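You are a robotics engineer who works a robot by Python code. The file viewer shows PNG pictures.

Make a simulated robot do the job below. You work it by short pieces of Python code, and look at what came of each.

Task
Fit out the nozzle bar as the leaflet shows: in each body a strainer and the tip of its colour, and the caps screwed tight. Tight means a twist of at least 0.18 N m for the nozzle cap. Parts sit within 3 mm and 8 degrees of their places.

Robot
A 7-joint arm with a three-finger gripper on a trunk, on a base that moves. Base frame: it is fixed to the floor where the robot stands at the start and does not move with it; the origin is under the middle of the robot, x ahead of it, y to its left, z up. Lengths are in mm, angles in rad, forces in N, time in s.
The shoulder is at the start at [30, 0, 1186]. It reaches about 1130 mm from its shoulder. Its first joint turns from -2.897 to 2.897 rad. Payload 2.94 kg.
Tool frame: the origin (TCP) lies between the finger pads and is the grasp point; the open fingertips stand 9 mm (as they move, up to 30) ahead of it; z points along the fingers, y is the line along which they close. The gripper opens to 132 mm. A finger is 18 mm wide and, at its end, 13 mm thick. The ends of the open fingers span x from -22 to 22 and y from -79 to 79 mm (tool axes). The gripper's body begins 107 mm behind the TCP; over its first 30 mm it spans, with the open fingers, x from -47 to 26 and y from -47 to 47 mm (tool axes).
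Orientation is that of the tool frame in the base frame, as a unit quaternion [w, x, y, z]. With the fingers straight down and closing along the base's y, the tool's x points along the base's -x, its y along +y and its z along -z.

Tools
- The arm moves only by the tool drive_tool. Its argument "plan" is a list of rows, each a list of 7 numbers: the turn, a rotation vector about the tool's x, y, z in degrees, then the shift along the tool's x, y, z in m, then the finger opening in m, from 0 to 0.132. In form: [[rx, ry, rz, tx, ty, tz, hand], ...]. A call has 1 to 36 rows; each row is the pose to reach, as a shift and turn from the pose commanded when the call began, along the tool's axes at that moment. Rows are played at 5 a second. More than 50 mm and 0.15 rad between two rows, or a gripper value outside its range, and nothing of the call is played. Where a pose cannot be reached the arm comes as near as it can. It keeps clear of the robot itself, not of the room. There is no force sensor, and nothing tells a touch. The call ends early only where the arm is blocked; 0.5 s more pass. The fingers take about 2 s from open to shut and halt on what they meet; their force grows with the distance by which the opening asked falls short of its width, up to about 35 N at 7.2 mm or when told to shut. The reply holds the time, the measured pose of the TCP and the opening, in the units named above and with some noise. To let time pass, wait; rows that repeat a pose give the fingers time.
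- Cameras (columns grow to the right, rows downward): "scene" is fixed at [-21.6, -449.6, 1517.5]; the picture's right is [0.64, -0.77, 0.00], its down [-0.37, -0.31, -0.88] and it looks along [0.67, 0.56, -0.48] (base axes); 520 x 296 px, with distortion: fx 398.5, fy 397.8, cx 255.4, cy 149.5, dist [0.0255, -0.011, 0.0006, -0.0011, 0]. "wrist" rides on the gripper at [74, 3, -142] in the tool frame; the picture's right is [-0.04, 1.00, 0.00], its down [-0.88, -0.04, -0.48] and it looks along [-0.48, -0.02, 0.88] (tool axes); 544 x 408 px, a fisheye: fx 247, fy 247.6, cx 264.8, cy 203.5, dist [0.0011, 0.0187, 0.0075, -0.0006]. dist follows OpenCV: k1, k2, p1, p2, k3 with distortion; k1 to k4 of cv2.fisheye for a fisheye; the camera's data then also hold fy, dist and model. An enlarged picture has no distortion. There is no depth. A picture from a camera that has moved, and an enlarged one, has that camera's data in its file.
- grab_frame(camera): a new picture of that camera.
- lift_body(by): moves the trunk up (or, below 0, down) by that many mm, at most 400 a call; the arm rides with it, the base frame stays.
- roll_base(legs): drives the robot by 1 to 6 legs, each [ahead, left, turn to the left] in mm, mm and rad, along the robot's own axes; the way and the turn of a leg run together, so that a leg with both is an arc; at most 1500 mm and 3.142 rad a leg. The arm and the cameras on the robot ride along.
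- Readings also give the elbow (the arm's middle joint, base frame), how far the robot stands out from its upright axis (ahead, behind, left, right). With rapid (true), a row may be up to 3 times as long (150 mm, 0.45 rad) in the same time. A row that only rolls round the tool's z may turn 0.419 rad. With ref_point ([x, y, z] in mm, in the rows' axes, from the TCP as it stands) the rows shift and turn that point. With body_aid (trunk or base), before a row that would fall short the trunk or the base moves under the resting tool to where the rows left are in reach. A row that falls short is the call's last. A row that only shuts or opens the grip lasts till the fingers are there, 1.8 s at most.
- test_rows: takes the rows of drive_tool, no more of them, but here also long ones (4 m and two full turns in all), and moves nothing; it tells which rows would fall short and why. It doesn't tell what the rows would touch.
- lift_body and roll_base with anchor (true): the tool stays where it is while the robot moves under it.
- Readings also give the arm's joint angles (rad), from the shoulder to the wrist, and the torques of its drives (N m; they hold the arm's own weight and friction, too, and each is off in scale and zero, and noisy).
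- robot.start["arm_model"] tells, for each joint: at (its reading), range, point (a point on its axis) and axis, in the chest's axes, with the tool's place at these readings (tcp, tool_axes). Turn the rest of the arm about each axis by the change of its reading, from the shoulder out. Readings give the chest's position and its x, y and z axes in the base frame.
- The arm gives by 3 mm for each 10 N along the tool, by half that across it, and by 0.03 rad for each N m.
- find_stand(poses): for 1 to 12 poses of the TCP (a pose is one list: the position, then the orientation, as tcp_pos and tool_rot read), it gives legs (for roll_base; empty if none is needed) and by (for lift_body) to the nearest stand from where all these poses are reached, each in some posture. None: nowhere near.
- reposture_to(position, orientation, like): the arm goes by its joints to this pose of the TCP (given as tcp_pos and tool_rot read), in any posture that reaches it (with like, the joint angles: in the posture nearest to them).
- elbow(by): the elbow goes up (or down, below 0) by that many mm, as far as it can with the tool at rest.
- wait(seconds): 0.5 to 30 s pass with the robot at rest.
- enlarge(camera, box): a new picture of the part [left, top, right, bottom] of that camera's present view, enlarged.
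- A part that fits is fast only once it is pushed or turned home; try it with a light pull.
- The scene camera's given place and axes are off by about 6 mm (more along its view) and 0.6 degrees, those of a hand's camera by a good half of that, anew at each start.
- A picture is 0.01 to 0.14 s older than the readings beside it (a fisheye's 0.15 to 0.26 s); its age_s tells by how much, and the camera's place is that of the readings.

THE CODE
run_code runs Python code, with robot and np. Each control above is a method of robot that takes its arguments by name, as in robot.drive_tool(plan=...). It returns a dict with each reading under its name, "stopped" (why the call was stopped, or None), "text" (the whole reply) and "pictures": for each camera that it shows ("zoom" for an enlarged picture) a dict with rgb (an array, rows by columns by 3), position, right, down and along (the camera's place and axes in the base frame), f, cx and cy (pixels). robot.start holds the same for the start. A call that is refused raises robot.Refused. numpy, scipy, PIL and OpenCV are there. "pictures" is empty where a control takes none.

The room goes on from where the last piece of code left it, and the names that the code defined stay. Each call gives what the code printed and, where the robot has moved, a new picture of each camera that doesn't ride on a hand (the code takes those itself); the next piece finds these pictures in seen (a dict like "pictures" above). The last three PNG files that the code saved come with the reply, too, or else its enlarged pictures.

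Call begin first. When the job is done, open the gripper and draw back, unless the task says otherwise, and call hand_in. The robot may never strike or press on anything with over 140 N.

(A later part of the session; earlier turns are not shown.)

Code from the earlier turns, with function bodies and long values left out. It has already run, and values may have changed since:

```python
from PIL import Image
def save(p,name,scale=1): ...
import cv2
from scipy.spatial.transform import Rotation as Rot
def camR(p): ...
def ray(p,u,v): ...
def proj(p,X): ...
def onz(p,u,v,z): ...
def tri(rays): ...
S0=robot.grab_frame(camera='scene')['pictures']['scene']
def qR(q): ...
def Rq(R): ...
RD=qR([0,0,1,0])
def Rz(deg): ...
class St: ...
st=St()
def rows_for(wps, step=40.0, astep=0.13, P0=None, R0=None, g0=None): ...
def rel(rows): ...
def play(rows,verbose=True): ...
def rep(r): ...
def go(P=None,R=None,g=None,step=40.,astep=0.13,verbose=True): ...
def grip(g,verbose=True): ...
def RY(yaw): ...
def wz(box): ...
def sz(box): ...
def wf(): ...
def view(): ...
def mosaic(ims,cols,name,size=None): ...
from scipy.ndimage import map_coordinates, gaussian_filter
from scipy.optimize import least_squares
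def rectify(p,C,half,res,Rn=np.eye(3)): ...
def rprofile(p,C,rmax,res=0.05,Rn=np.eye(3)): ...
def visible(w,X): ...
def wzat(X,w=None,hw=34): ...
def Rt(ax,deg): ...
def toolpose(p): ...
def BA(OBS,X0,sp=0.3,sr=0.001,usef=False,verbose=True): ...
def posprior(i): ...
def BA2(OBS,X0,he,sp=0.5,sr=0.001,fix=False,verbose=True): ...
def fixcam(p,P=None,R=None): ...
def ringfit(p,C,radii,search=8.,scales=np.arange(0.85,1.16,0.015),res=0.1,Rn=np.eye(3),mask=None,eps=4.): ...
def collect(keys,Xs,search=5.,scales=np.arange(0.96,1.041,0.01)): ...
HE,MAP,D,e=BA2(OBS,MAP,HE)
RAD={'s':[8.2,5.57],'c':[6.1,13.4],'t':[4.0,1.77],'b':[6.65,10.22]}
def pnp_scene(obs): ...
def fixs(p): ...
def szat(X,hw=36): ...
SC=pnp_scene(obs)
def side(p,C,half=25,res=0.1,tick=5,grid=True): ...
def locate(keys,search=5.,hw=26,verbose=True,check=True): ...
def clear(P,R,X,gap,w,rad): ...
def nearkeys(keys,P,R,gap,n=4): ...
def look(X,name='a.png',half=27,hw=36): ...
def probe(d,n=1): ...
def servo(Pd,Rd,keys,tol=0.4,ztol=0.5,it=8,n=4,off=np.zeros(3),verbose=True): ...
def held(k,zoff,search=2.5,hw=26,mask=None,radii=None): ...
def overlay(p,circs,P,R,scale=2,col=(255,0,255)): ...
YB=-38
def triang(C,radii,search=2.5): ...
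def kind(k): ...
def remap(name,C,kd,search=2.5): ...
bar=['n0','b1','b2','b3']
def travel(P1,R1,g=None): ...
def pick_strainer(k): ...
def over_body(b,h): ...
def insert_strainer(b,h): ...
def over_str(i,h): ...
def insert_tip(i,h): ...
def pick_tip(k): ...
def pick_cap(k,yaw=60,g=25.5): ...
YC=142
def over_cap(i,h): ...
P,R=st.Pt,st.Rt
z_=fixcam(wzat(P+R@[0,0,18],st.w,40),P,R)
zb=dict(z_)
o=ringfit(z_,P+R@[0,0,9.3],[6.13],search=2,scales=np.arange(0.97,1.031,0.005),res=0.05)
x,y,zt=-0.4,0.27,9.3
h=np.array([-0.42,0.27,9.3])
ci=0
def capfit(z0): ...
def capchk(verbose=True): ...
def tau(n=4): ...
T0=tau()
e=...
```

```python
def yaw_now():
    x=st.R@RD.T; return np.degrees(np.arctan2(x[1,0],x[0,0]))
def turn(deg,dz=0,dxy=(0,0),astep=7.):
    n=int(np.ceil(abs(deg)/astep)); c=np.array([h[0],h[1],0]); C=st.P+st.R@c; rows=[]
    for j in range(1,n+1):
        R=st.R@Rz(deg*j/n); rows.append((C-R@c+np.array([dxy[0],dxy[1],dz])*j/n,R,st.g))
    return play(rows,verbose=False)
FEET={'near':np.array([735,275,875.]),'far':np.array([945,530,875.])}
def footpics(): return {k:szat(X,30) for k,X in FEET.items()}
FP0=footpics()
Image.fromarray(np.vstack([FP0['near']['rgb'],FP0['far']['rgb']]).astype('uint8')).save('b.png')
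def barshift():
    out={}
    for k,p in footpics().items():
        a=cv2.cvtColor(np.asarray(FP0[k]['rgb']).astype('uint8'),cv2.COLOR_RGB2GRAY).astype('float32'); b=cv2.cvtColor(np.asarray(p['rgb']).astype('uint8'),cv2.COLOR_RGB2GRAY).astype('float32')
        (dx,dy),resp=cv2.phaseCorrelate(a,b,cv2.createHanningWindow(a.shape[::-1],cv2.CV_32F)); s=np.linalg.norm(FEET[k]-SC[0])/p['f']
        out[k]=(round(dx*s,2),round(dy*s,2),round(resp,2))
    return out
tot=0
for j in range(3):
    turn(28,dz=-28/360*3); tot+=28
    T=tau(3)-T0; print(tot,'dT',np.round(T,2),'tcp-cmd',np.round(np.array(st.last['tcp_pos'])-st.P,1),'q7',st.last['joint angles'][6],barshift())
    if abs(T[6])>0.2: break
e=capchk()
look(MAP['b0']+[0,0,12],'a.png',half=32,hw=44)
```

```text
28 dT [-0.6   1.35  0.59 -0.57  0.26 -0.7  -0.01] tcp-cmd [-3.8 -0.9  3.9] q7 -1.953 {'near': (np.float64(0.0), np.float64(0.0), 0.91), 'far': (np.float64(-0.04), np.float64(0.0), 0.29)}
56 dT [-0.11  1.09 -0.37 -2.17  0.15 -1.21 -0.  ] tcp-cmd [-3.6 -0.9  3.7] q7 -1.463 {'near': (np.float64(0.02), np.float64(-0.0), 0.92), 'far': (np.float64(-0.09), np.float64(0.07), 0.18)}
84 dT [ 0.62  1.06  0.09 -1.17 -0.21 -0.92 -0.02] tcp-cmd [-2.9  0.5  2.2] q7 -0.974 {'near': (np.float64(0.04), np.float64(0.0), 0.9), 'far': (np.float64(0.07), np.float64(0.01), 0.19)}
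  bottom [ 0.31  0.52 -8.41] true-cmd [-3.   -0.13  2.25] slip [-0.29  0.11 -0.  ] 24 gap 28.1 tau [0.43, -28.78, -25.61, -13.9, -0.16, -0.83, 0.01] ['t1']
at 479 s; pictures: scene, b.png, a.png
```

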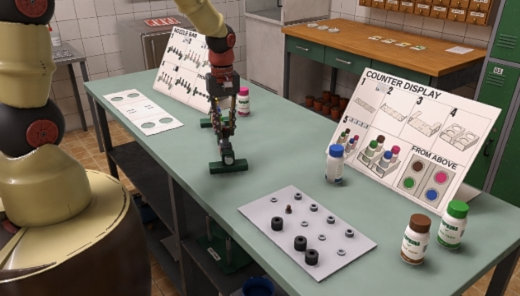

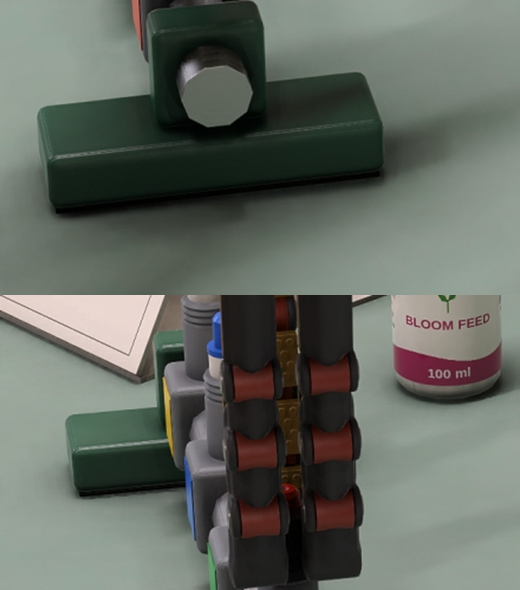

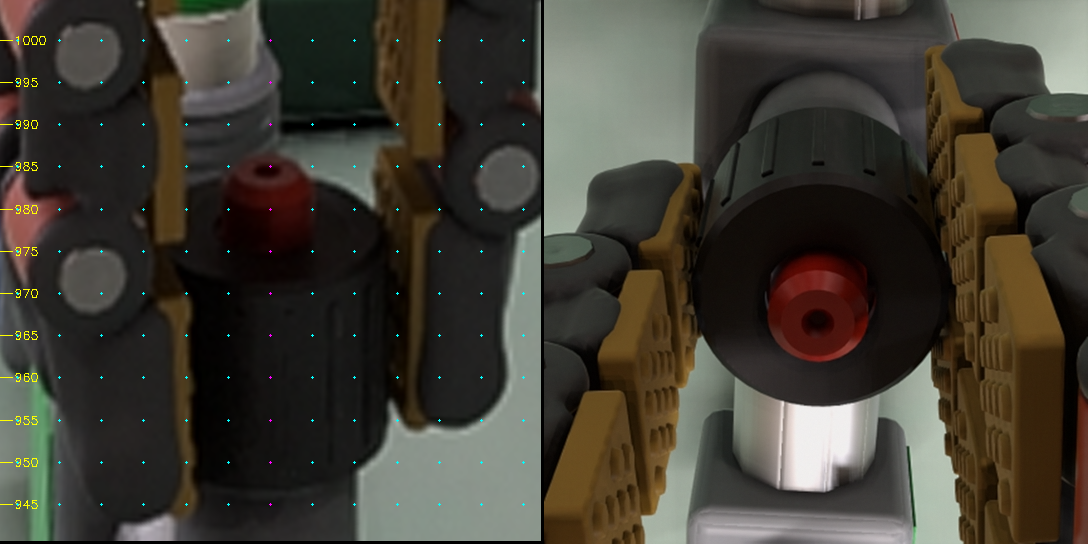

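```python
FEET['far']=np.array([905,568,880.]); FEET['far']=onz(fixs(S0),204,124,875)
def footpics(): return {k:szat(X,30 if k=='near' else 10) for k,X in FEET.items()}
FP0=footpics()
def barshift():
    out=[]
    for k,p in footpics().items():
        a=cv2.cvtColor(np.asarray(FP0[k]['rgb']).astype('uint8'),cv2.COLOR_RGB2GRAY).astype('float32'); b=cv2.cvtColor(np.asarray(p['rgb']).astype('uint8'),cv2.COLOR_RGB2GRAY).astype('float32')
        (dx,dy),resp=cv2.phaseCorrelate(a,b,cv2.createHanningWindow(a.shape[::-1],cv2.CV_32F)); s=np.linalg.norm(FEET[k]-SC[0])/p['f']
        out.append('%s %.2f %.2f (%.2f)'%(k,dx*s,dy*s,resp))
    return ' '.join(out)
for j in range(7):
    turn(28,dz=-28/360*3); tot+=28
    T=tau(3)-T0; print(tot,'dT',np.round(T,2),'tcp-cmd',np.round(np.array(st.last['tcp_pos'])-st.P,1),'q7',st.last['joint angles'][6],barshift())
    if abs(T[6])>0.12: break
e=capchk()
look(MAP['b0']+[0,0,12],'a.png',half=32,hw=44)
```

```text
112 dT [-0.67 -0.1   0.37 -0.06  0.31 -0.38 -0.04] tcp-cmd [-1.5 -0.6  2. ] q7 -0.485 near 0.00 0.00 (0.91) far -0.02 0.01 (0.43)
140 dT [-1.32  0.12 -0.38 -1.    0.59 -0.68  0.01] tcp-cmd [-1.5 -0.9  1.9] q7 0.003 near 0.01 -0.01 (0.91) far -0.00 0.01 (0.38)
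168 dT [-0.42  0.07 -1.07 -2.37  0.25 -1.   -0.01] tcp-cmd [-2.6 -0.7  0.7] q7 0.501 near 0.01 -0.01 (0.91) far -0.02 -0.01 (0.41)
196 dT [-1.24 -0.21 -0.85 -1.56  0.61 -0.89 -0.02] tcp-cmd [-2.9 -1.1  0.6] q7 0.99 near 0.01 -0.00 (0.93) far -0.01 -0.02 (0.45)
224 dT [-0.83 -0.38 -1.93 -3.54  0.45 -1.62 -0.03] tcp-cmd [-4.  -1.6 -0.4] q7 1.47 near 0.02 -0.01 (0.92) far -0.02 -0.01 (0.41)
252 dT [-0.42 -1.54 -2.07 -2.65  0.22 -1.01 -0.01] tcp-cmd [-4.4 -1.3 -0.6] q7 1.957 near 0.04 -0.03 (0.92) far -0.03 0.00 (0.39)
280 dT [ 0.73 -1.18 -1.38 -1.65 -0.19 -0.58 -0.02] tcp-cmd [-4.4 -0.2  0.9] q7 2.435 near 0.05 -0.03 (0.93) far 0.01 -0.00 (0.45)
  bottom [ -0.97  -0.46 -11.4 ] true-cmd [-4.11 -1.14  0.89] slip [-0.54 -0.05  0.  ] 21 gap 28.1 tau [0.34, -30.91, -27.16, -14.52, -0.12, -0.57, -0.03] ['t1']
at 498 s; pictures: scene, a.png
```

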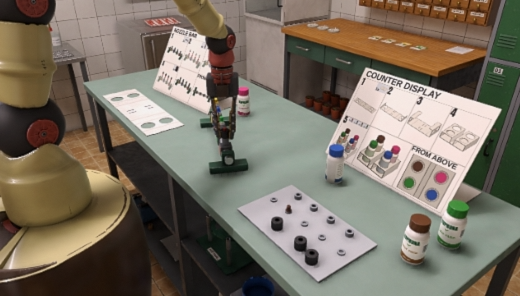

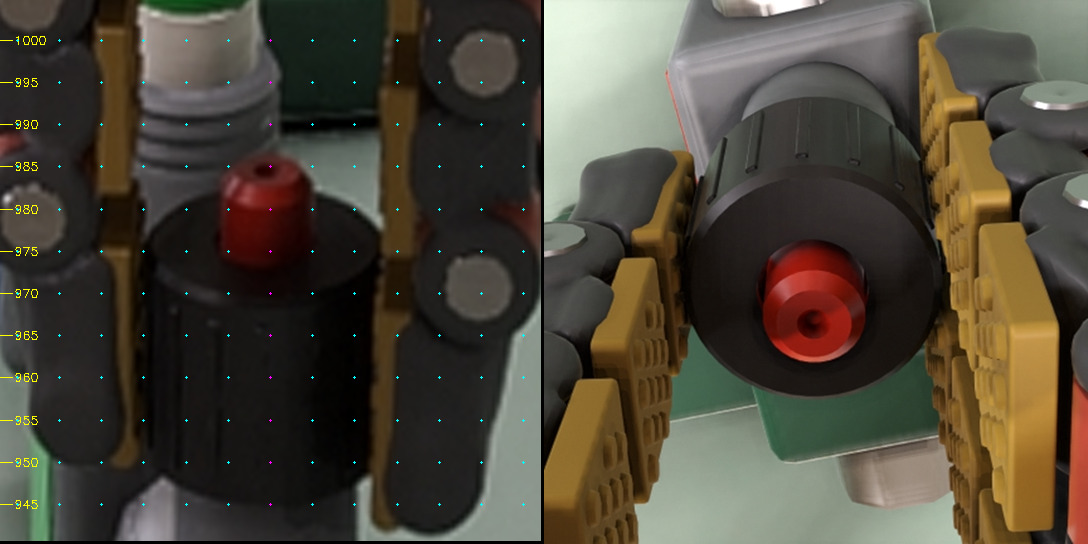

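```python
for j in range(2):
    turn(13,dz=-13/360*4-0.3); tot+=13
    T=tau(4)-T0; print(tot,'dT',np.round(T,2),'tcp-cmd',np.round(np.array(st.last['tcp_pos'])-st.P,1),'q7',st.last['joint angles'][6],barshift())
    if abs(T[6])>0.12: break
locate([],verbose=False)
look(MAP['b0']+[0,0,12],'a.png',half=32,hw=44)
```

```text
293 dT [ 0.67 -0.23 -0.63 -1.36 -0.32 -0.68  0.01] tcp-cmd [-4.2  0.1  1. ] q7 2.677 near 0.06 -0.02 (0.93) far 0.01 -0.01 (0.42)
306 dT [ 0.75 -1.63 -1.58 -1.46 -0.26 -0.57 -0.04] tcp-cmd [-4.1  0.3  1.3] q7 2.902 near 0.07 -0.03 (0.92) far -0.01 -0.02 (0.40)
at 504 s; pictures: scene, a.png
```

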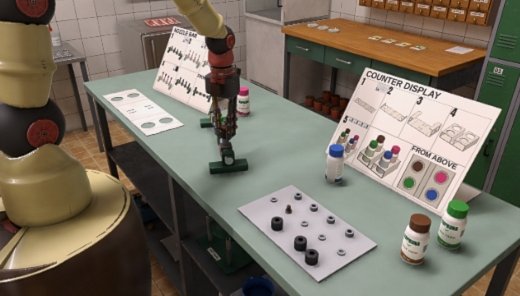

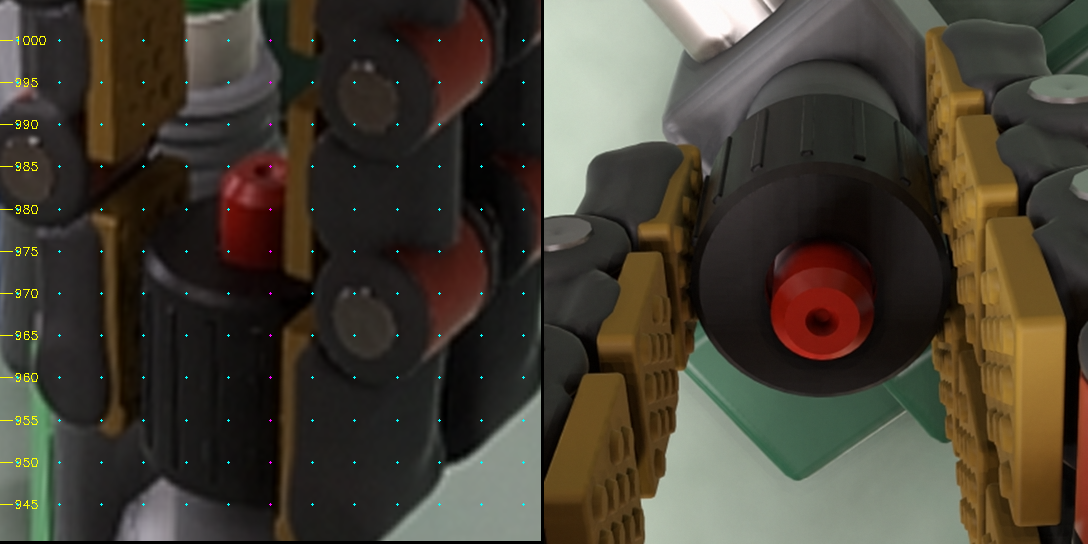

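```python
grip(42,False)
print('free dT',np.round(tau(4)-T0,2))
turn(-306,astep=20)
B=MAP['b0']; ks=['t1','t2']
P,R=locate(ks,check=False)
def capmeas(i,ztop):
    C=np.r_[MAP['b%d'%i][:2],ztop]
    z_=fixcam(wzat(C,st.w,36),st.Pt,st.Rt); o=ringfit(z_,C,[13.55,(14.5,-1.0)],search=2.5,scales=np.arange(0.98,1.021,0.005),res=0.08)
    C2=MAP['b%d'%i]+[0,0,24.6]; o2=ringfit(z_,C2,RAD['t'],search=2.5,scales=[1.],res=0.07)
    print('  cap',np.round(o['X']-C,2),round(o['sc'],3),int(o['score']),'tip',np.round(o2['X']-C2,2),int(o2['score']))
    return o,o2
o,o2=capmeas(0,975)
look(MAP['b0']+[0,0,12],'a.png',half=32,hw=44)
```

```text
free dT [ 0.03 -0.39  0.01  0.36 -0.   -0.02 -0.02]
loc [759.58 330.98 982.08] vs cmd [-3.18 -0.54  1.23] vs read [0.17 1.02 0.45] rot [-0.27  0.15 -0.21] [('t1', 0.04, 33), ('t2', 0.03, 30)]
  cap [-0.7   0.69  0.  ] 1.0 28 tip [ 0.12 -0.14  0.  ] 21
at 512 s; pictures: scene, a.png
```

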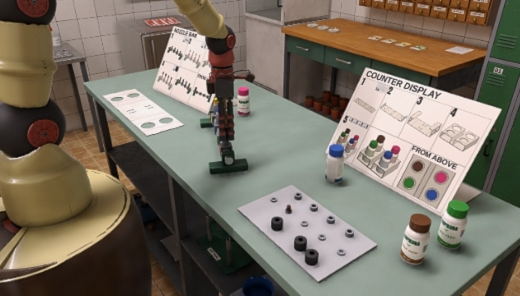

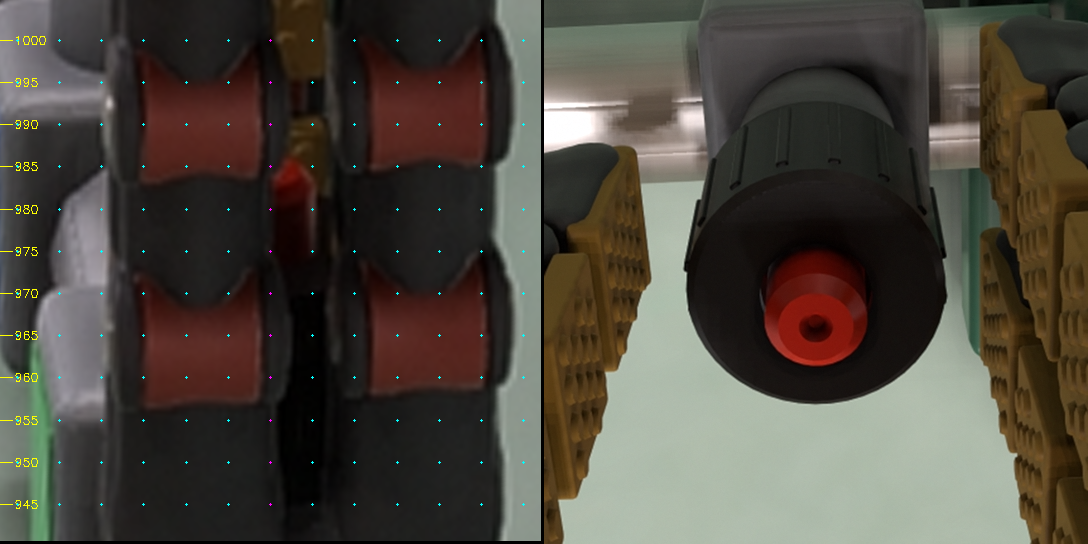

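```python
def capheight(i,z0=976.):
    C=np.r_[MAP['b%d'%i][:2],z0]; C2=MAP['b%d'%i]+[0,0,24.6]
    z_=fixcam(wzat(C,st.w,36),st.Pt,st.Rt); s_=szat(C,22)
    res=[]
    for CC,rad,rs in ((C,[13.55,(14.5,-1.0)],[13.55,(14.5,-1.0)]),(C2,RAD['t'],RAD['t'])):
        o=ringfit(z_,CC,rad,search=2.5,scales=[1.],res=0.08); o2=ringfit(s_,CC,rs,search=5,scales=[1.],res=0.12)
        d1=o['X']-o['pos']; d2=o2['X']-o2['pos']
        X,e=tri([(o['pos'],d1/np.linalg.norm(d1)),(o2['pos'],d2/np.linalg.norm(d2))]); res.append((X,o,o2))
        print('  rel body',np.round(X-MAP['b%d'%i],2),'miss',round(e[0],2),int(o['score']),int(o2['score']))
    return res
go(st.P+[0,0,52],step=10,verbose=False); P,R=locate(['t1','t2','t3'])
rs=capheight(0)
a=side(szat(MAP['b0']+[0,0,8],30),MAP['b0']+[0,0,8],24,res=0.08,tick=2)
mosaic([a,rs[0][1]['vis'],rs[0][2]['vis'],rs[1][2]['vis']],2,'a.png',500)
```

```text
loc [ 759.05  332.37 1034.79] vs cmd [-3.72  0.84  1.94] vs read [-0.68  0.49  0.41] rot [-0.3   0.11 -0.19] [('t1', 0.1, 34), ('t2', 0.08, 31)]
  rel body [-0.29  0.2  15.28] miss 0.03 26 14
  rel body [-0.13 -0.03 23.76] miss 0.0 21 17
at 514 s; pictures: scene, a.png
```

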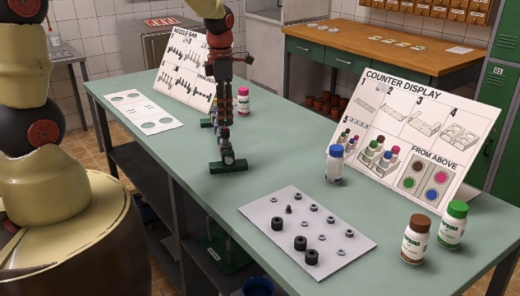

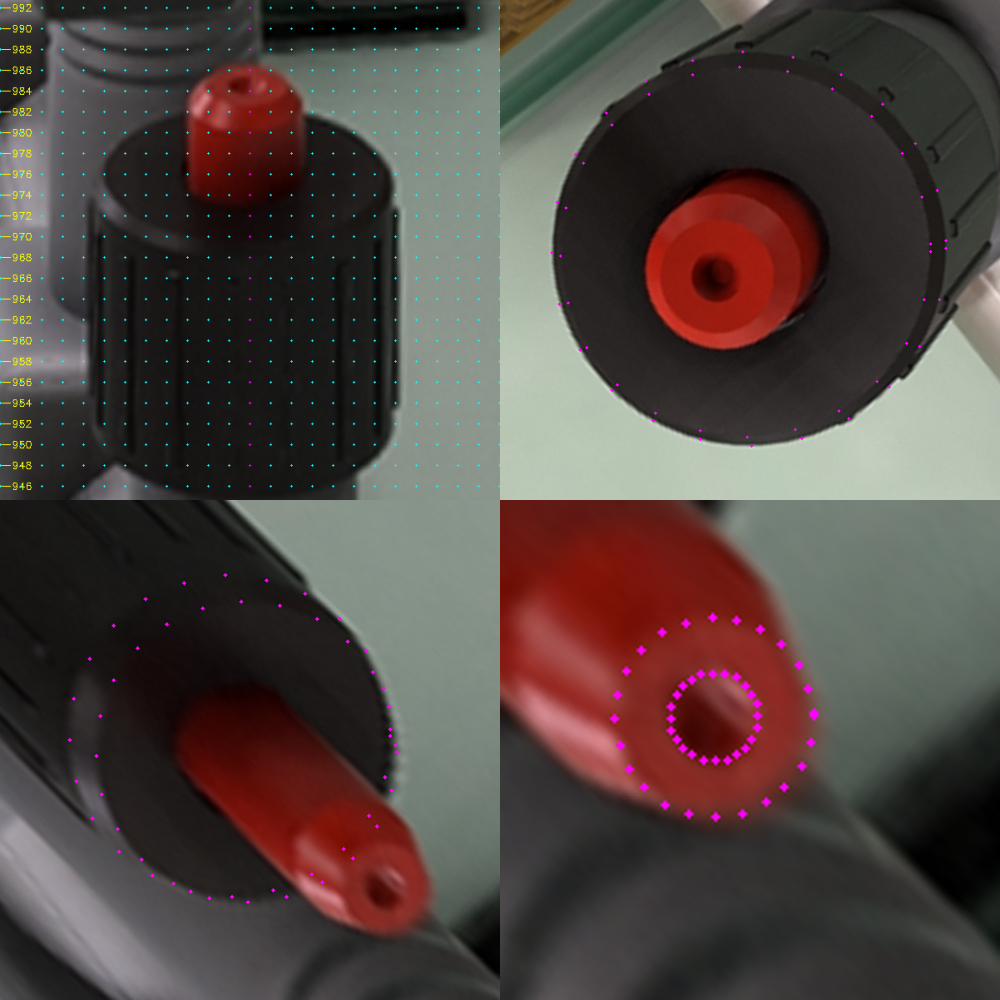

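```python
def regrip(i,ztop,g=25.5,yaw=YC):
    global h,T0
    B=MAP['b%d'%i]; ks=[k for k in bar if k[1]!=str(i)]; offt=np.array([0,0.3,0])
    Pd=np.r_[B[:2],ztop+9.4]
    go(Pd-st.bias-st.R@offt,RY(yaw),step=8,verbose=False)
    servo(Pd,RY(yaw),ks,off=offt,tol=0.4,ztol=0.8,n=3,it=12)
    T0=tau(4)
    grip(33,False); grip(g)
    h=np.array([0,0.3,9.4]); print('dT',np.round(tau(3)-T0,2))
def screw(nmax,step=20,pitch=2.5,lim=0.12,nt=3):
    global tot
    for j in range(nmax):
        if st.last['joint angles'][6]+np.radians(step)>2.95: print('range end'); return None
        turn(step,dz=-step/360*pitch); tot+=step
        T=tau(nt)-T0; print(tot,'dT',np.round(T,2),'tcp-cmd',np.round(np.array(st.last['tcp_pos'])-st.P,1),'q7',st.last['joint angles'][6],barshift())
        if abs(T[6])>lim: return T
regrip(0,976.8)
screw(15)
locate([],verbose=False)
look(MAP['b0']+[0,0,12],'a.png',half=32,hw=44)
```

```text
servo 0 err [-0.33 -0.31  2.22] rot [-0.3   0.15 -0.18] ['t1', 't2']
 servo 1 err [-0.79 -0.54 -0.61] rot [ 0.01 -0.14  0.29] ['t1', 't2']
 servo 2 err [ 0.57 -0.01 -0.08] rot [ 0.1   0.09 -0.01] ['t1', 't2']
 servo 3 err [ 0.55  0.01 -0.05] rot [ 0.1   0.09 -0.01] ['t1', 't2']
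 servo 4 err [ 0.56  0.01 -0.04] rot [ 0.1   0.09 -0.01] ['t1', 't2']
 servo 5 err [ 0.56  0.01 -0.05] rot [ 0.1   0.09 -0.01] ['t1', 't2']
 servo 6 err [ 0.56  0.01 -0.04] rot [ 0.1   0.09 -0.01] ['t1', 't2']
 servo 7 err [ 0.56  0.01 -0.04] rot [ 0.1   0.09 -0.01] ['t1', 't2']
 servo 8 err [-0.47  0.39  0.5 ] rot [ 0.07  0.17 -0.01] ['t1', 't2']
 servo 9 err [ 0.48 -0.27  0.21] rot [0.02 0.14 0.02] ['t1', 't2']
 servo 10 err [-0.6   0.57 -0.91] rot [ 0.1   0.13 -0.05] ['t1', 't2']
 servo 11 err [ 0.4   0.06 -0.56] rot [ 0.1   0.09 -0.03] ['t1', 't2']
 servo not converged
tcp [760.1, 330.5, 984.4] err [-2.  -1.4 -0.2] rot err [-0.38  0.19  0.16] gap 28.1 q [-0.04, 0.2, 0.59, 1.63, 0.0, 0.71, -2.45] tau [-1.1, -30.34, -27.1, -13.84, 0.22, -0.01, -0.01]
dT [-0.61 -0.97 -1.33 -1.64  0.19 -0.3   0.02]
326 dT [-0.78 -0.68  0.6   1.48  0.33  0.55  0.03] tcp-cmd [-2.5 -0.9 -0.5] q7 -2.093 near 0.08 -0.05 (0.92) far -0.01 -0.02 (0.41)
346 dT [ 0.72 -0.22  0.39  0.85 -0.29  0.42 -0.  ] tcp-cmd [-2.7 -0.7 -0.3] q7 -1.745 near 0.06 -0.03 (0.92) far 0.00 0.00 (0.48)
366 dT [-0.52 -1.09 -1.39 -1.14  0.19 -0.31 -0.  ] tcp-cmd [-2.8 -1.  -0.3] q7 -1.405 near 0.07 -0.03 (0.91) far -0.03 -0.01 (0.37)
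386 dT [-1.18 -1.48 -2.32 -2.62  0.66 -0.73 -0.02] tcp-cmd [-2.7 -0.7 -0.3] q7 -1.047 near 0.07 -0.05 (0.93) far 0.05 0.00 (0.45)
406 dT [-0.35 -1.43 -2.82 -3.4   0.27 -1.11  0.04] tcp-cmd [-2.8 -0.7 -0.3] q7 -0.71 near 0.07 -0.03 (0.94) far 0.01 -0.00 (0.47)
426 dT [-1.03 -1.7  -2.38 -2.75  0.63 -0.82  0.01] tcp-cmd [-2.4 -2.2  1.1] q7 -0.36 near 0.08 -0.04 (0.93) far -0.01 -0.02 (0.38)
446 dT [-1.   -2.77 -3.44 -3.23  0.68 -0.63  0.01] tcp-cmd [-2.4 -2.1  1.4] q7 -0.003 near 0.08 -0.04 (0.93) far 0.00 0.00 (0.36)
466 dT [-1.01 -1.43 -2.26 -2.73  0.6  -0.87  0.01] tcp-cmd [-2.4 -2.2  1.4] q7 0.337 near 0.08 -0.05 (0.92) far -0.04 -0.02 (0.38)
486 dT [-1.05 -1.57 -2.44 -2.84  0.59 -0.81  0.05] tcp-cmd [-2.4 -2.   1.5] q7 0.693 near 0.07 -0.05 (0.94) far -0.01 -0.01 (0.41)
506 dT [-0.93 -1.73 -2.32 -2.72  0.61 -0.92  0.01] tcp-cmd [-2.5 -2.2  1.7] q7 1.033 near 0.08 -0.06 (0.94) far -0.03 -0.02 (0.45)
526 dT [-0.3  -1.6  -1.66 -1.62  0.3  -0.49  0.02] tcp-cmd [-3.3 -1.2 -0.8] q7 1.398 near 0.07 -0.06 (0.94) far -0.03 -0.02 (0.43)
546 dT [ 0.46 -1.16 -1.41 -1.22 -0.03 -0.35  0.03] tcp-cmd [-1.8 -0.7  1.9] q7 1.738 near 0.09 -0.06 (0.93) far -0.05 -0.06 (0.40)
566 dT [-0.37 -1.35 -1.78 -1.72  0.33 -0.4   0.03] tcp-cmd [-1.6  0.8  1.3] q7 2.087 near 0.08 -0.06 (0.94) far -0.00 -0.01 (0.42)
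586 dT [ 0.52 -0.05 -1.41 -2.24 -0.04 -1.02  0.03] tcp-cmd [-1.9  0.5  1.1] q7 2.433 near 0.09 -0.07 (0.94) far -0.02 -0.04 (0.45)
606 dT [-0.38 -1.39 -1.23 -1.25  0.24 -0.32  0.1 ] tcp-cmd [-1.4 -0.3  2.2] q7 2.787 near 0.09 -0.07 (0.93) far -0.00 -0.02 (0.39)
at 569 s; pictures: scene, a.png
```

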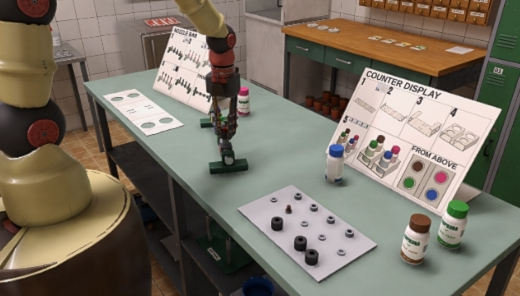

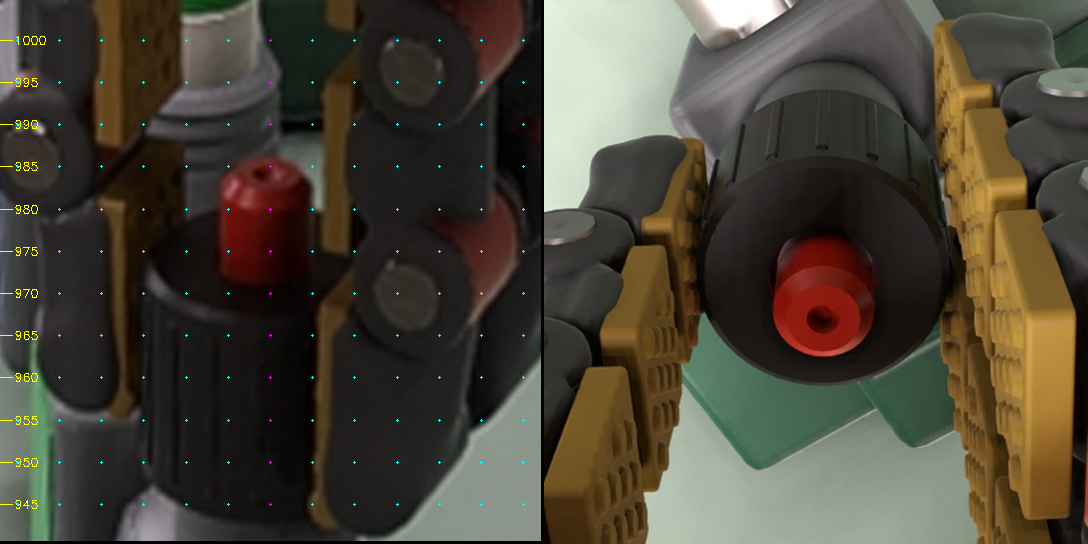

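```python
print(np.round(tau(8)-T0,3))
grip(42,False)
turn(-(YB-yaw_now()),astep=20); print(yaw_now())
P,R=locate(['t1','t2'],check=False)
def servo(Pd,Rd,keys,tol=0.4,ztol=0.5,it=8,n=4,off=np.zeros(3),verbose=True):
    Pd=np.array(Pd,float); bs=[]
    for i in range(it):
        ks=nearkeys(keys,Pd-Rd@off,Rd,st.last['finger_gap'],n)
        P,R=locate(ks,verbose=False,check=False); e=P+R@off-Pd; er=Rot.from_matrix(Rd@R.T).as_rotvec()
        bs.append(P+R@off-(st.P+st.R@off)); wts=0.7**np.arange(len(bs))[::-1]; st.bias=np.average(bs,0,wts)*0.8+0.2*bs[-1]
        ok=np.linalg.norm(e[:2])<tol*(1+0.06*i) and abs(e[2])<ztol*(1+0.06*i) and np.linalg.norm(er[:2])<0.006
        if ok or i==it-1:
            if verbose: print(' servo',i,'err',np.round(e,2),'rot',np.round(-np.degrees(er),2),ks,'' if ok else 'NOT CONVERGED')
            break
        R1=Rot.from_rotvec(er*0.7*(np.linalg.norm(er)>0.004)).as_matrix()@st.R
        P1=Pd-st.bias-R1@off
        if np.linalg.norm(P1-st.P)<0.3: play([(P1+[0,0,0.5],R1,st.g),(P1,R1,st.g)],False)
        else: go(P1,R1,verbose=False)
    return P,R
regrip(0,974.7,yaw=YB)
T=screw(10,step=6,lim=0.24,nt=8)
locate([],verbose=False)
look(MAP['b0']+[0,0,12],'a.png',half=32,hw=44)
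```

```text
[-0.515 -1.256 -1.296 -1.165  0.305 -0.286  0.045]
-37.999697585597765
loc [760.13 330.5  983.65] vs cmd [-1.57 -0.94  1.13] vs read [-0.05  0.16 -0.7 ] rot [-0.24  0.1  -0.05] [('t1', 0.02, 27), ('t2', 0.02, 26)]
 servo 3 err [-0.34  0.33  0.43] rot [-0.11  0.12 -0.06] ['t1', 't2'] 
tcp [758.2, 331.2, 984.0] err [-2.2 -0.1  1.4] rot err [-0.03  0.25  0.08] gap 28.1 q [-0.04, 0.2, 0.6, 1.64, 0.0, 0.71, 0.7] tau [1.59, -28.59, -24.92, -12.28, -0.49, 0.01, 0.0]
dT [ 1.79  1.18  0.67 -0.05 -0.63 -0.1  -0.04]
612 dT [ 0.55  1.53  2.04  1.89 -0.27  0.36 -0.02] tcp-cmd [-1.2 -0.9  1. ] q7 0.791 near 0.10 -0.08 (0.94) far -0.01 -0.05 (0.44)
618 dT [ 0.93  0.56  1.32  1.81 -0.41  0.6   0.03] tcp-cmd [-1.7 -0.7  0.8] q7 0.895 near 0.09 -0.07 (0.93) far -0.01 -0.01 (0.46)
624 dT [ 0.57 -0.27  0.5   1.06 -0.3   0.45  0.05] tcp-cmd [-1.6 -0.6  1.4] q7 1.0 near 0.08 -0.05 (0.94) far -0.02 -0.02 (0.46)
630 dT [ 0.87  1.52  1.78  1.67 -0.39  0.38  0.03] tcp-cmd [-1.4 -0.4  1.4] q7 1.1 near 0.09 -0.05 (0.94) far -0.01 -0.03 (0.46)
636 dT [ 0.41  1.56  1.8   1.66 -0.2   0.36  0.01] tcp-cmd [-1.3 -0.7  1.2] q7 1.211 near 0.09 -0.05 (0.93) far -0.00 -0.02 (0.45)
642 dT [ 0.47 -0.08  0.33  0.6  -0.22  0.39  0.02] tcp-cmd [-1.5 -0.9  1.1] q7 1.318 near 0.09 -0.04 (0.93) far -0.01 -0.03 (0.45)
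648 dT [ 1.74 -0.33 -0.21 -0.05 -0.69  0.11 -0.01] tcp-cmd [-1.4 -0.6  1.4] q7 1.417 near 0.10 -0.02 (0.94) far -0.01 -0.01 (0.41)
654 dT [ 0.49  0.01  0.72  1.32 -0.24  0.52  0.03] tcp-cmd [-1.4 -0.9  1.5] q7 1.522 near 0.09 -0.02 (0.95) far 0.03 -0.02 (0.41)
660 dT [ 0.26  2.    2.63  2.51 -0.15  0.55  0.04] tcp-cmd [-1.2 -0.9  1.8] q7 1.625 near 0.09 -0.02 (0.93) far -0.00 0.01 (0.43)
666 dT [ 1.52  0.64  0.76  0.97 -0.76  0.33  0.02] tcp-cmd [-1.2 -0.5  1.6] q7 1.738 near 0.10 -0.01 (0.93) far 0.03 -0.01 (0.45)
at 633 s; pictures: scene, a.png
```

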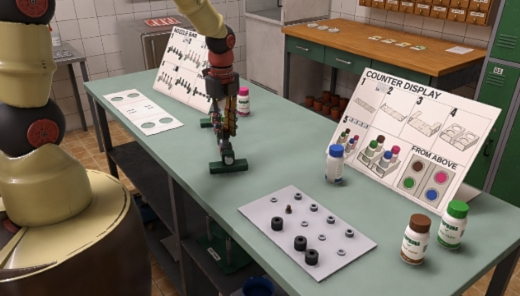

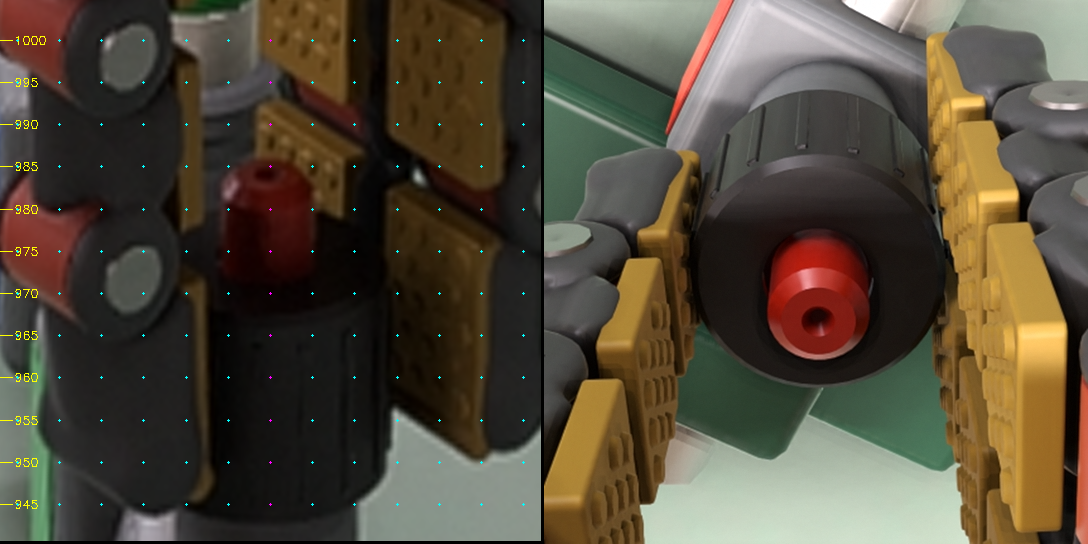

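```python
def ribs(hh=None):
    hh=h if hh is None else hh
    w=wf(); P,R=toolpose(w); w=fixcam(w,P,R)
    z_=fixcam(wzat(P+R@[0,0,hh[2]+6],w,34),P,R)
    o=ringfit(z_,P+R@hh,[13.55,(14.5,-1.0)],search=1.5,scales=[1.],res=0.08); c=R.T@(o['X']-P)
    a=np.radians(np.arange(-50,50.01,0.25)); zz=np.arange(1,22,0.2)
    A,Zz=np.meshgrid(a,zz); X=P+np.c_[c[0]+14.8*np.cos(A.ravel()),c[1]+14.8*np.sin(A.ravel()),c[2]+Zz.ravel()]@R.T
    uv=proj(z_,X).astype('float32'); im=cv2.remap(np.asarray(z_['rgb']).astype('uint8'),uv[:,0].reshape(A.shape),uv[:,1].reshape(A.shape),cv2.INTER_CUBIC)
    g=np.log(im.astype(float).mean(2)+5); prof=g[(zz>6)&(zz<17)].mean(0); prof=prof-gaussian_filter(prof,12)
    return dict(im=(255*(im/255.)**0.5).astype('uint8'),prof=prof,c=c)
def ribshift(a,b,mx=11):
    n=int(mx*4); p=a['prof']*np.hanning(len(a['prof']))**.5; q=b['prof']*np.hanning(len(a['prof']))**.5
    cc=np.correlate(q,p,'full')[len(p)-1-n:len(p)+n]; return (cc.argmax()-n)/4
rb=[ribs()]
for j in range(4):
    r=turn(7,dz=0); tot+=7; rb.append(ribs())
    print(tot,'tau7 at end',r['joint torques'][6],'rest',np.round(tau(3)[6],2),'slip',ribshift(rb[-2],rb[-1]),np.round(rb[-1]['c'],2))
Image.fromarray(np.vstack([x['im'] for x in rb])).resize((802,1050)).save('a.png')
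```

```text
673 tau7 at end -0.02 rest 0.02 slip -6.5 [0.63 0.28 9.4 ]
680 tau7 at end 0.02 rest 0.02 slip -5.75 [0.04 0.27 9.4 ]
687 tau7 at end 0.07 rest -0.02 slip -7.75 [0.43 0.11 9.4 ]
694 tau7 at end 0.12 rest 0.05 slip -6.25 [ 0.23 -0.11  9.4 ]
at 642 s; pictures: scene, a.png
```

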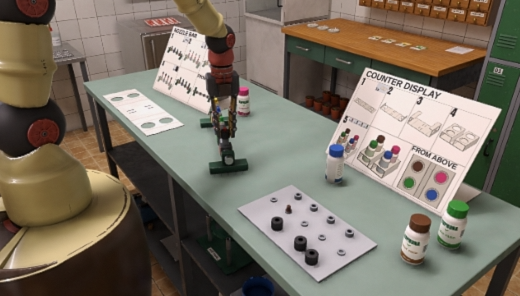

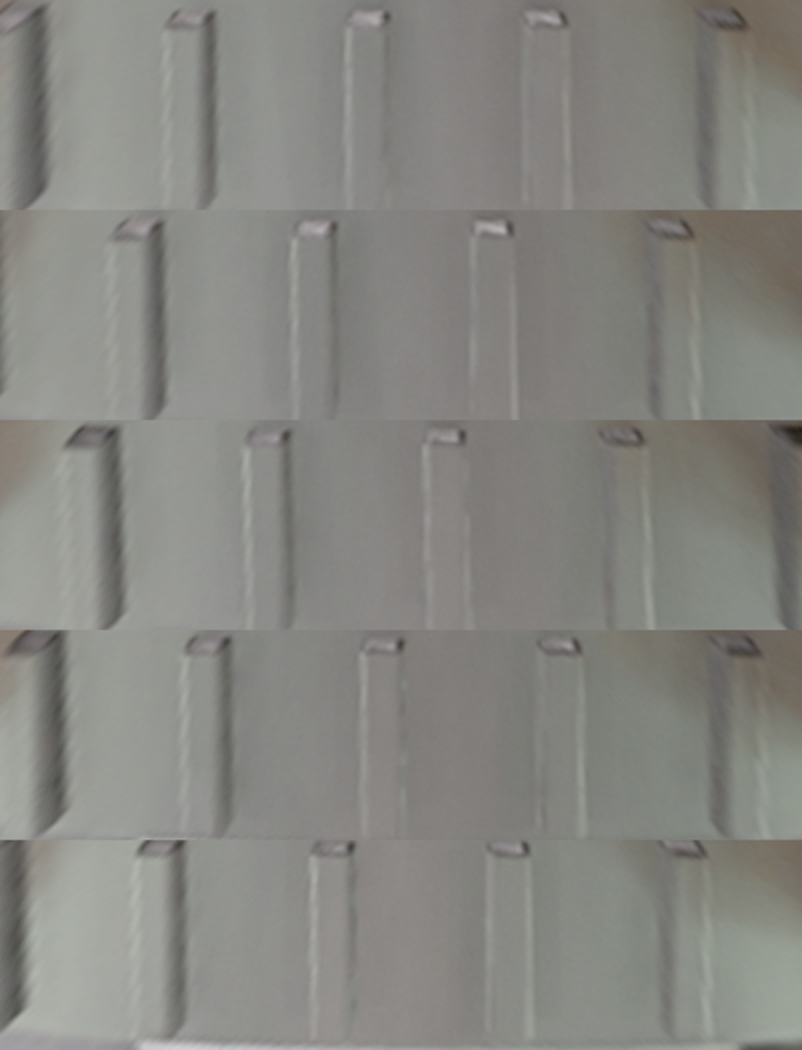

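```python
grip(42,False)
turn(-(YB+20-yaw_now()),astep=20); print(yaw_now())
go(st.P,RY(YB),verbose=False)
regrip(0,974.7,g=19,yaw=YB)
rb=[ribs()]
for j in range(8):
    r=turn(7,dz=0); tot+=7; rb.append(ribs())
    print(tot,'tau7 at end',r['joint torques'][6],'rest',np.round(tau(4)[6]-T0[6],2),'slip',ribshift(rb[-2],rb[-1]),np.round(rb[-1]['c'],2),'q7',r['joint angles'][6],barshift())
Image.fromarray(np.vstack([x['im'] for x in rb])).resize((802,1050)).save('a.png')
```

```text
-18.000000000000018
 servo 2 err [0.03 0.44 0.49] rot [ 0.18  0.14 -0.07] ['t1', 't2'] 
tcp [758.2, 330.5, 984.0] err [-1.7 -1.8  1.8] rot err [-0.24  0.17 -0.03] gap 28.0 q [-0.04, 0.2, 0.59, 1.64, 0.0, 0.71, 0.69] tau [-0.5, -29.98, -25.63, -12.61, 0.3, 0.04, -0.05]
dT [-0.04  0.15 -0.19  0.12  0.15 -0.08  0.06]
701 tau7 at end 0.2 rest 0.12 slip 0.0 [0.07 0.03 9.4 ] q7 0.796 near 0.10 -0.02 (0.94) far 0.00 -0.02 (0.46)
708 tau7 at end 0.25 rest 0.13 slip -0.25 [-0.01  0.07  9.4 ] q7 0.918 near 0.09 -0.03 (0.95) far 0.01 -0.02 (0.46)
715 tau7 at end 0.31 rest 0.19 slip -0.25 [-0.01  0.09  9.4 ] q7 1.035 near 0.09 -0.01 (0.93) far -0.00 -0.01 (0.46)
722 tau7 at end 0.26 rest 0.14 slip -4.0 [-0.41  0.18  9.4 ] q7 1.164 near 0.09 -0.00 (0.93) far -0.00 -0.00 (0.46)
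729 tau7 at end 0.29 rest 0.2 slip -4.5 [-0.19  0.35  9.4 ] q7 1.283 near 0.09 0.00 (0.94) far -0.01 -0.02 (0.44)
736 tau7 at end 0.25 rest 0.22 slip -5.75 [-0.38  0.45  9.4 ] q7 1.407 near 0.08 0.00 (0.92) far -0.01 -0.01 (0.43)
743 tau7 at end 0.19 rest 0.16 slip -5.75 [-0.21  0.25  9.4 ] q7 1.524 near 0.07 -0.00 (0.93) far 0.01 -0.01 (0.42)
750 tau7 at end 0.24 rest 0.22 slip -5.25 [ 0.36 -0.14  9.4 ] q7 1.655 near 0.07 0.01 (0.93) far -0.02 -0.01 (0.45)
at 676 s; pictures: scene, a.png
```

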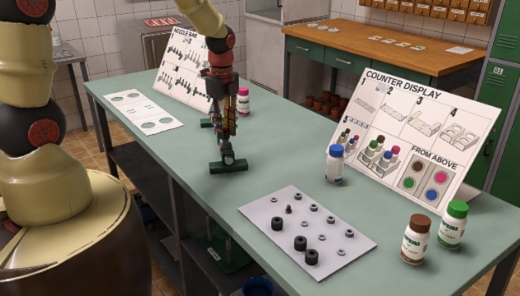

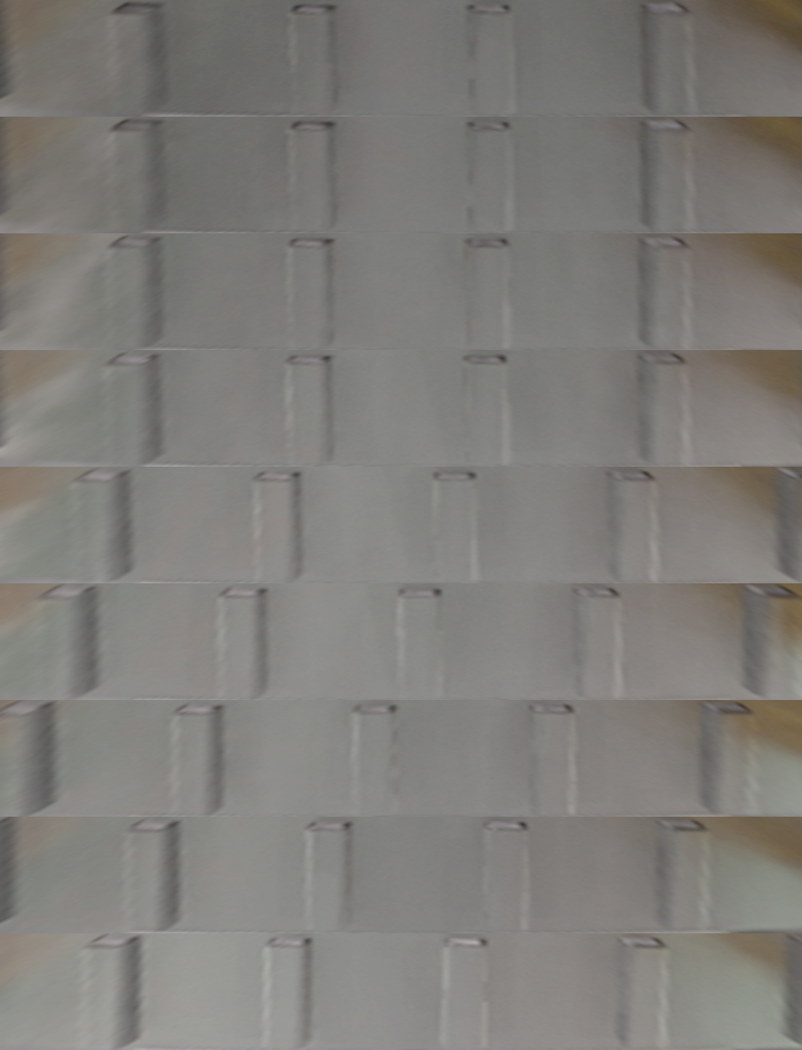

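```python
def roll(deg,n):
    return play([(st.P,st.R@Rz(deg*(j+1)/n),st.g) for j in range(n)],verbose=False)
def toolyaw():
    P,R=toolpose(wf()); x=R@RD.T; return np.degrees(np.arctan2(x[1,0],x[0,0]))
a=ribs(); y0=toolyaw()
r=roll(67.5,3); b=ribs(); y1=toolyaw()
print('tau7 end',r['joint torques'][6],'T0',T0[6],'turned',(y0-y1)%360,'rib shift',ribshift(a,b),'advance',ribshift(a,b)+(y0-y1)%360-67.5,barshift())
print([robot.wait(seconds=0.5)['joint torques'][6] for j in range(10)])
# spring-back of the wrist when the fingers let go
def wristtwist(w1,w2):
    g1=cv2.cvtColor(np.asarray(w1['rgb']).astype('uint8'),cv2.COLOR_RGB2GRAY); g2=cv2.cvtColor(np.asarray(w2['rgb']).astype('uint8'),cv2.COLOR_RGB2GRAY)
    m=np.zeros_like(g1); m[15:290,45:500]=255; m[135:,165:365]=0
    p=cv2.goodFeaturesToTrack(g1,300,0.01,5,mask=m); q,s,er=cv2.calcOpticalFlowPyrLK(g1,g2,p,None,winSize=(15,15),maxLevel=1)
    p=p[s[:,0]==1][:,0]; q=q[s[:,0]==1][:,0]
    K=np.array([[w1['f'],0,w1['cx']],[0,w1['fy'],w1['cy']],[0,0,1.]]); P,R=toolpose(w1); wfix=fixcam(w1,P,R)
    def dirs(x):
        n=cv2.fisheye.undistortPoints(x[None].astype(float),K,np.array(w1['dist'],float))[0]; d=np.c_[n,np.ones(len(n))]; d=d@camR(wfix).T; return d/np.linalg.norm(d,axis=1)[:,None]
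    d1,d2=dirs(p),dirs(q); ok=d1[:,2]<-0.2; d1,d2=d1[ok],d2[ok]
    X=d1*((880-wfix['position'][2])/d1[:,2])[:,None]
    def res(x):
        v=X-x[3:]; v/=np.linalg.norm(v,axis=1)[:,None]; return np.r_[(Rot.from_rotvec(x[:3]).apply(d2)-v).ravel()*1000,x[3:]/1.0]
    s=least_squares(res,np.zeros(6),loss='soft_l1',f_scale=0.3,x_scale='jac'); return np.degrees(s.x[:3]),s.x[3:],len(d1)
w1=wf(); t1=tau(6)[6]; grip(33,False); w2=wf(); t2=tau(6)[6]
print('held',t1,'free',t2,wristtwist(w1,w2))
```

```text
tau7 end 0.24 T0 -0.025 turned 67.13546613717489 rib shift -9.75 advance -10.114533862825112 near -0.62 0.18 (1.02) far 0.01 -0.00 (0.42)
[0.23, 0.18, 0.02, 0.01, 0.19, 0.17, 0.18, 0.2, 0.19, -0.06]
held 0.01 free -0.023333333333333334 (array([ 0.6198,  0.2249, -0.2053]), array([ 1.2514, -1.7826, -0.1316]), 194)
at 689 s; pictures: scene, 2356_zoom.png, 2358_zoom.png, 2359_zoom.png
```

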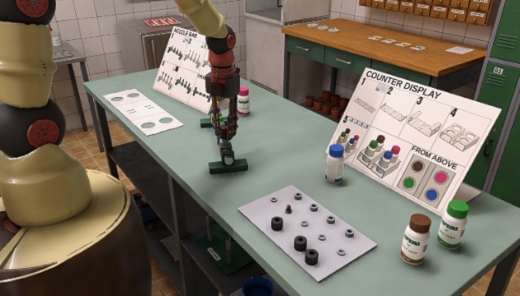

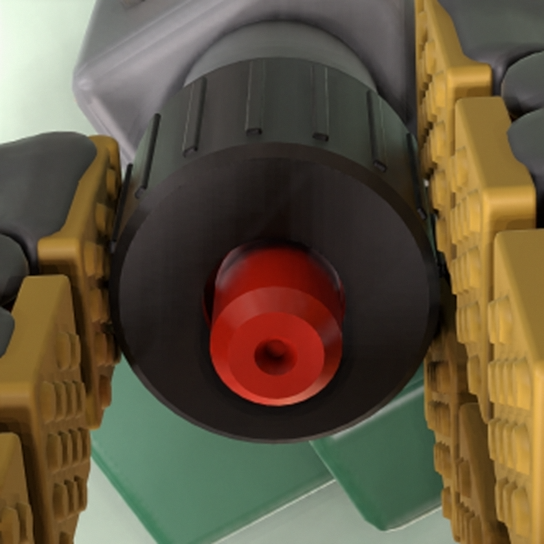

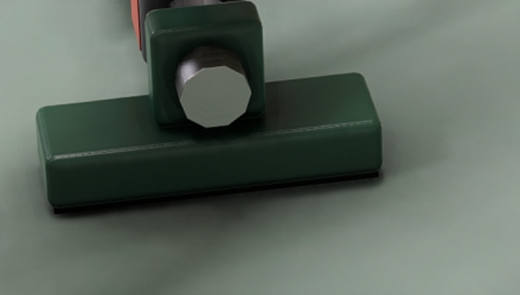

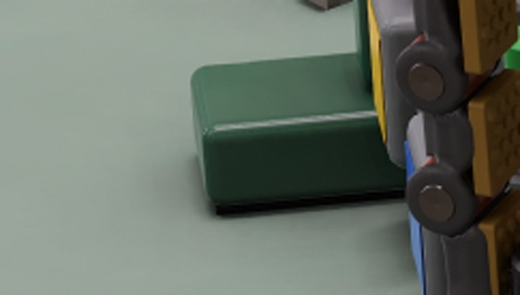

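```python
grip(42,False)
turn(-(YB-yaw_now()),astep=20); print(yaw_now())
P,R=locate(['t1','t2'],check=False); o,o2=capmeas(0,974.5)
regrip(0,974.7,g=0,yaw=YB)
P,R=locate(['t1','t2'],check=False); z0=P[2]; c0=st.P[2]; o=capfit(9.4); x0=o['tool'][0]
for j in range(7):
    r=go(st.P+[0,0,-2],step=2.1,verbose=False); Tend=np.array(r['joint torques'])-T0
    P,R=locate(['t1','t2'],check=False,verbose=False); T=tau(2)-T0
    print('cmd',round(st.P[2]-c0,1),'true',round(P[2]-z0,2),'lag',round(P[2]-z0-(st.P[2]-c0),2),'end',np.round(Tend,2),'rest',np.round(T,2),r['finger_gap'])
    if P[2]-z0<-5 or T[1]>20: break
look(MAP['b0']+[0,0,12],'a.png',half=32,hw=44)
```

```text
-37.99942540648594
loc [758.29 329.68 984.47] vs cmd [-1.4  -2.31  2.31] vs read [-0.02 -0.1   0.36] rot [-0.29  0.09 -0.13] [('t1', 0.04, 26), ('t2', 0.04, 25)]
  cap [-0.2   0.05  0.  ] 0.99 28 tip [-0.32  0.04  0.  ] 26
 servo 5 err [ 0.05 -0.17 -0.66] rot [0.04 0.29 0.15] ['t1', 't2'] 
tcp [757.9, 332.0, 983.0] err [-1.6 -0.9  1.6] rot err [-0.02  0.09  0.27] gap 27.8 q [-0.04, 0.19, 0.6, 1.64, 0.01, 0.7, 0.68] tau [0.45, -30.14, -25.18, -11.49, -0.02, 0.33, 0.0]
dT [ 0.42  0.2   0.66  1.27 -0.19  0.33  0.1 ]
loc [758.83 330.6  983.36] vs cmd [-0.67 -2.35  1.93] vs read [ 0.43 -1.09  0.83] rot [0.17 0.06 0.4 ] [('t1', 0.02, 25), ('t2', 0.01, 25)]
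cmd -2.0 true -0.02 lag 1.98 end [ 0.58  3.47  2.78  2.16 -0.36  0.19  0.17] rest [ 0.75  2.05  2.49  1.72 -0.14 -0.03  0.09] 27.8
cmd -4.0 true -0.21 lag 3.79 end [ 0.58  5.53  4.41  2.68 -0.17 -0.06  0.02] rest [ 0.4   5.28  4.04  1.94 -0.12 -0.16  0.1 ] 27.8
cmd -6.0 true -0.09 lag 5.91 end [ 0.64  6.87  5.66  2.86 -0.12 -0.39  0.08] rest [ 0.6   6.28  5.    2.41 -0.32 -0.35  0.02] 27.8
cmd -8.0 true -0.07 lag 7.93 end [-0.92 10.66  9.09  4.38  0.16 -0.4   0.08] rest [-0.47  9.88  8.72  4.15  0.17 -0.57  0.02] 27.8
cmd -10.0 true -0.32 lag 9.68 end [-0.13 13.59 10.66  5.05  0.38 -0.73  0.01] rest [-0.26 12.2  10.43  4.8   0.12 -0.97  0.02] 27.8
cmd -12.0 true -0.42 lag 11.58 end [-0.51 15.62 12.5   5.73  0.02 -0.98  0.08] rest [-0.32 15.38 12.23  5.17  0.15 -0.99  0.02] 27.8
cmd -14.0 true -0.37 lag 13.63 end [-0.24 18.41 14.43  6.57  0.15 -1.41  0.14] rest [-0.32 17.76 14.39  6.59  0.12 -1.27  0.13] 27.8
at 718 s; pictures: scene, a.png
```

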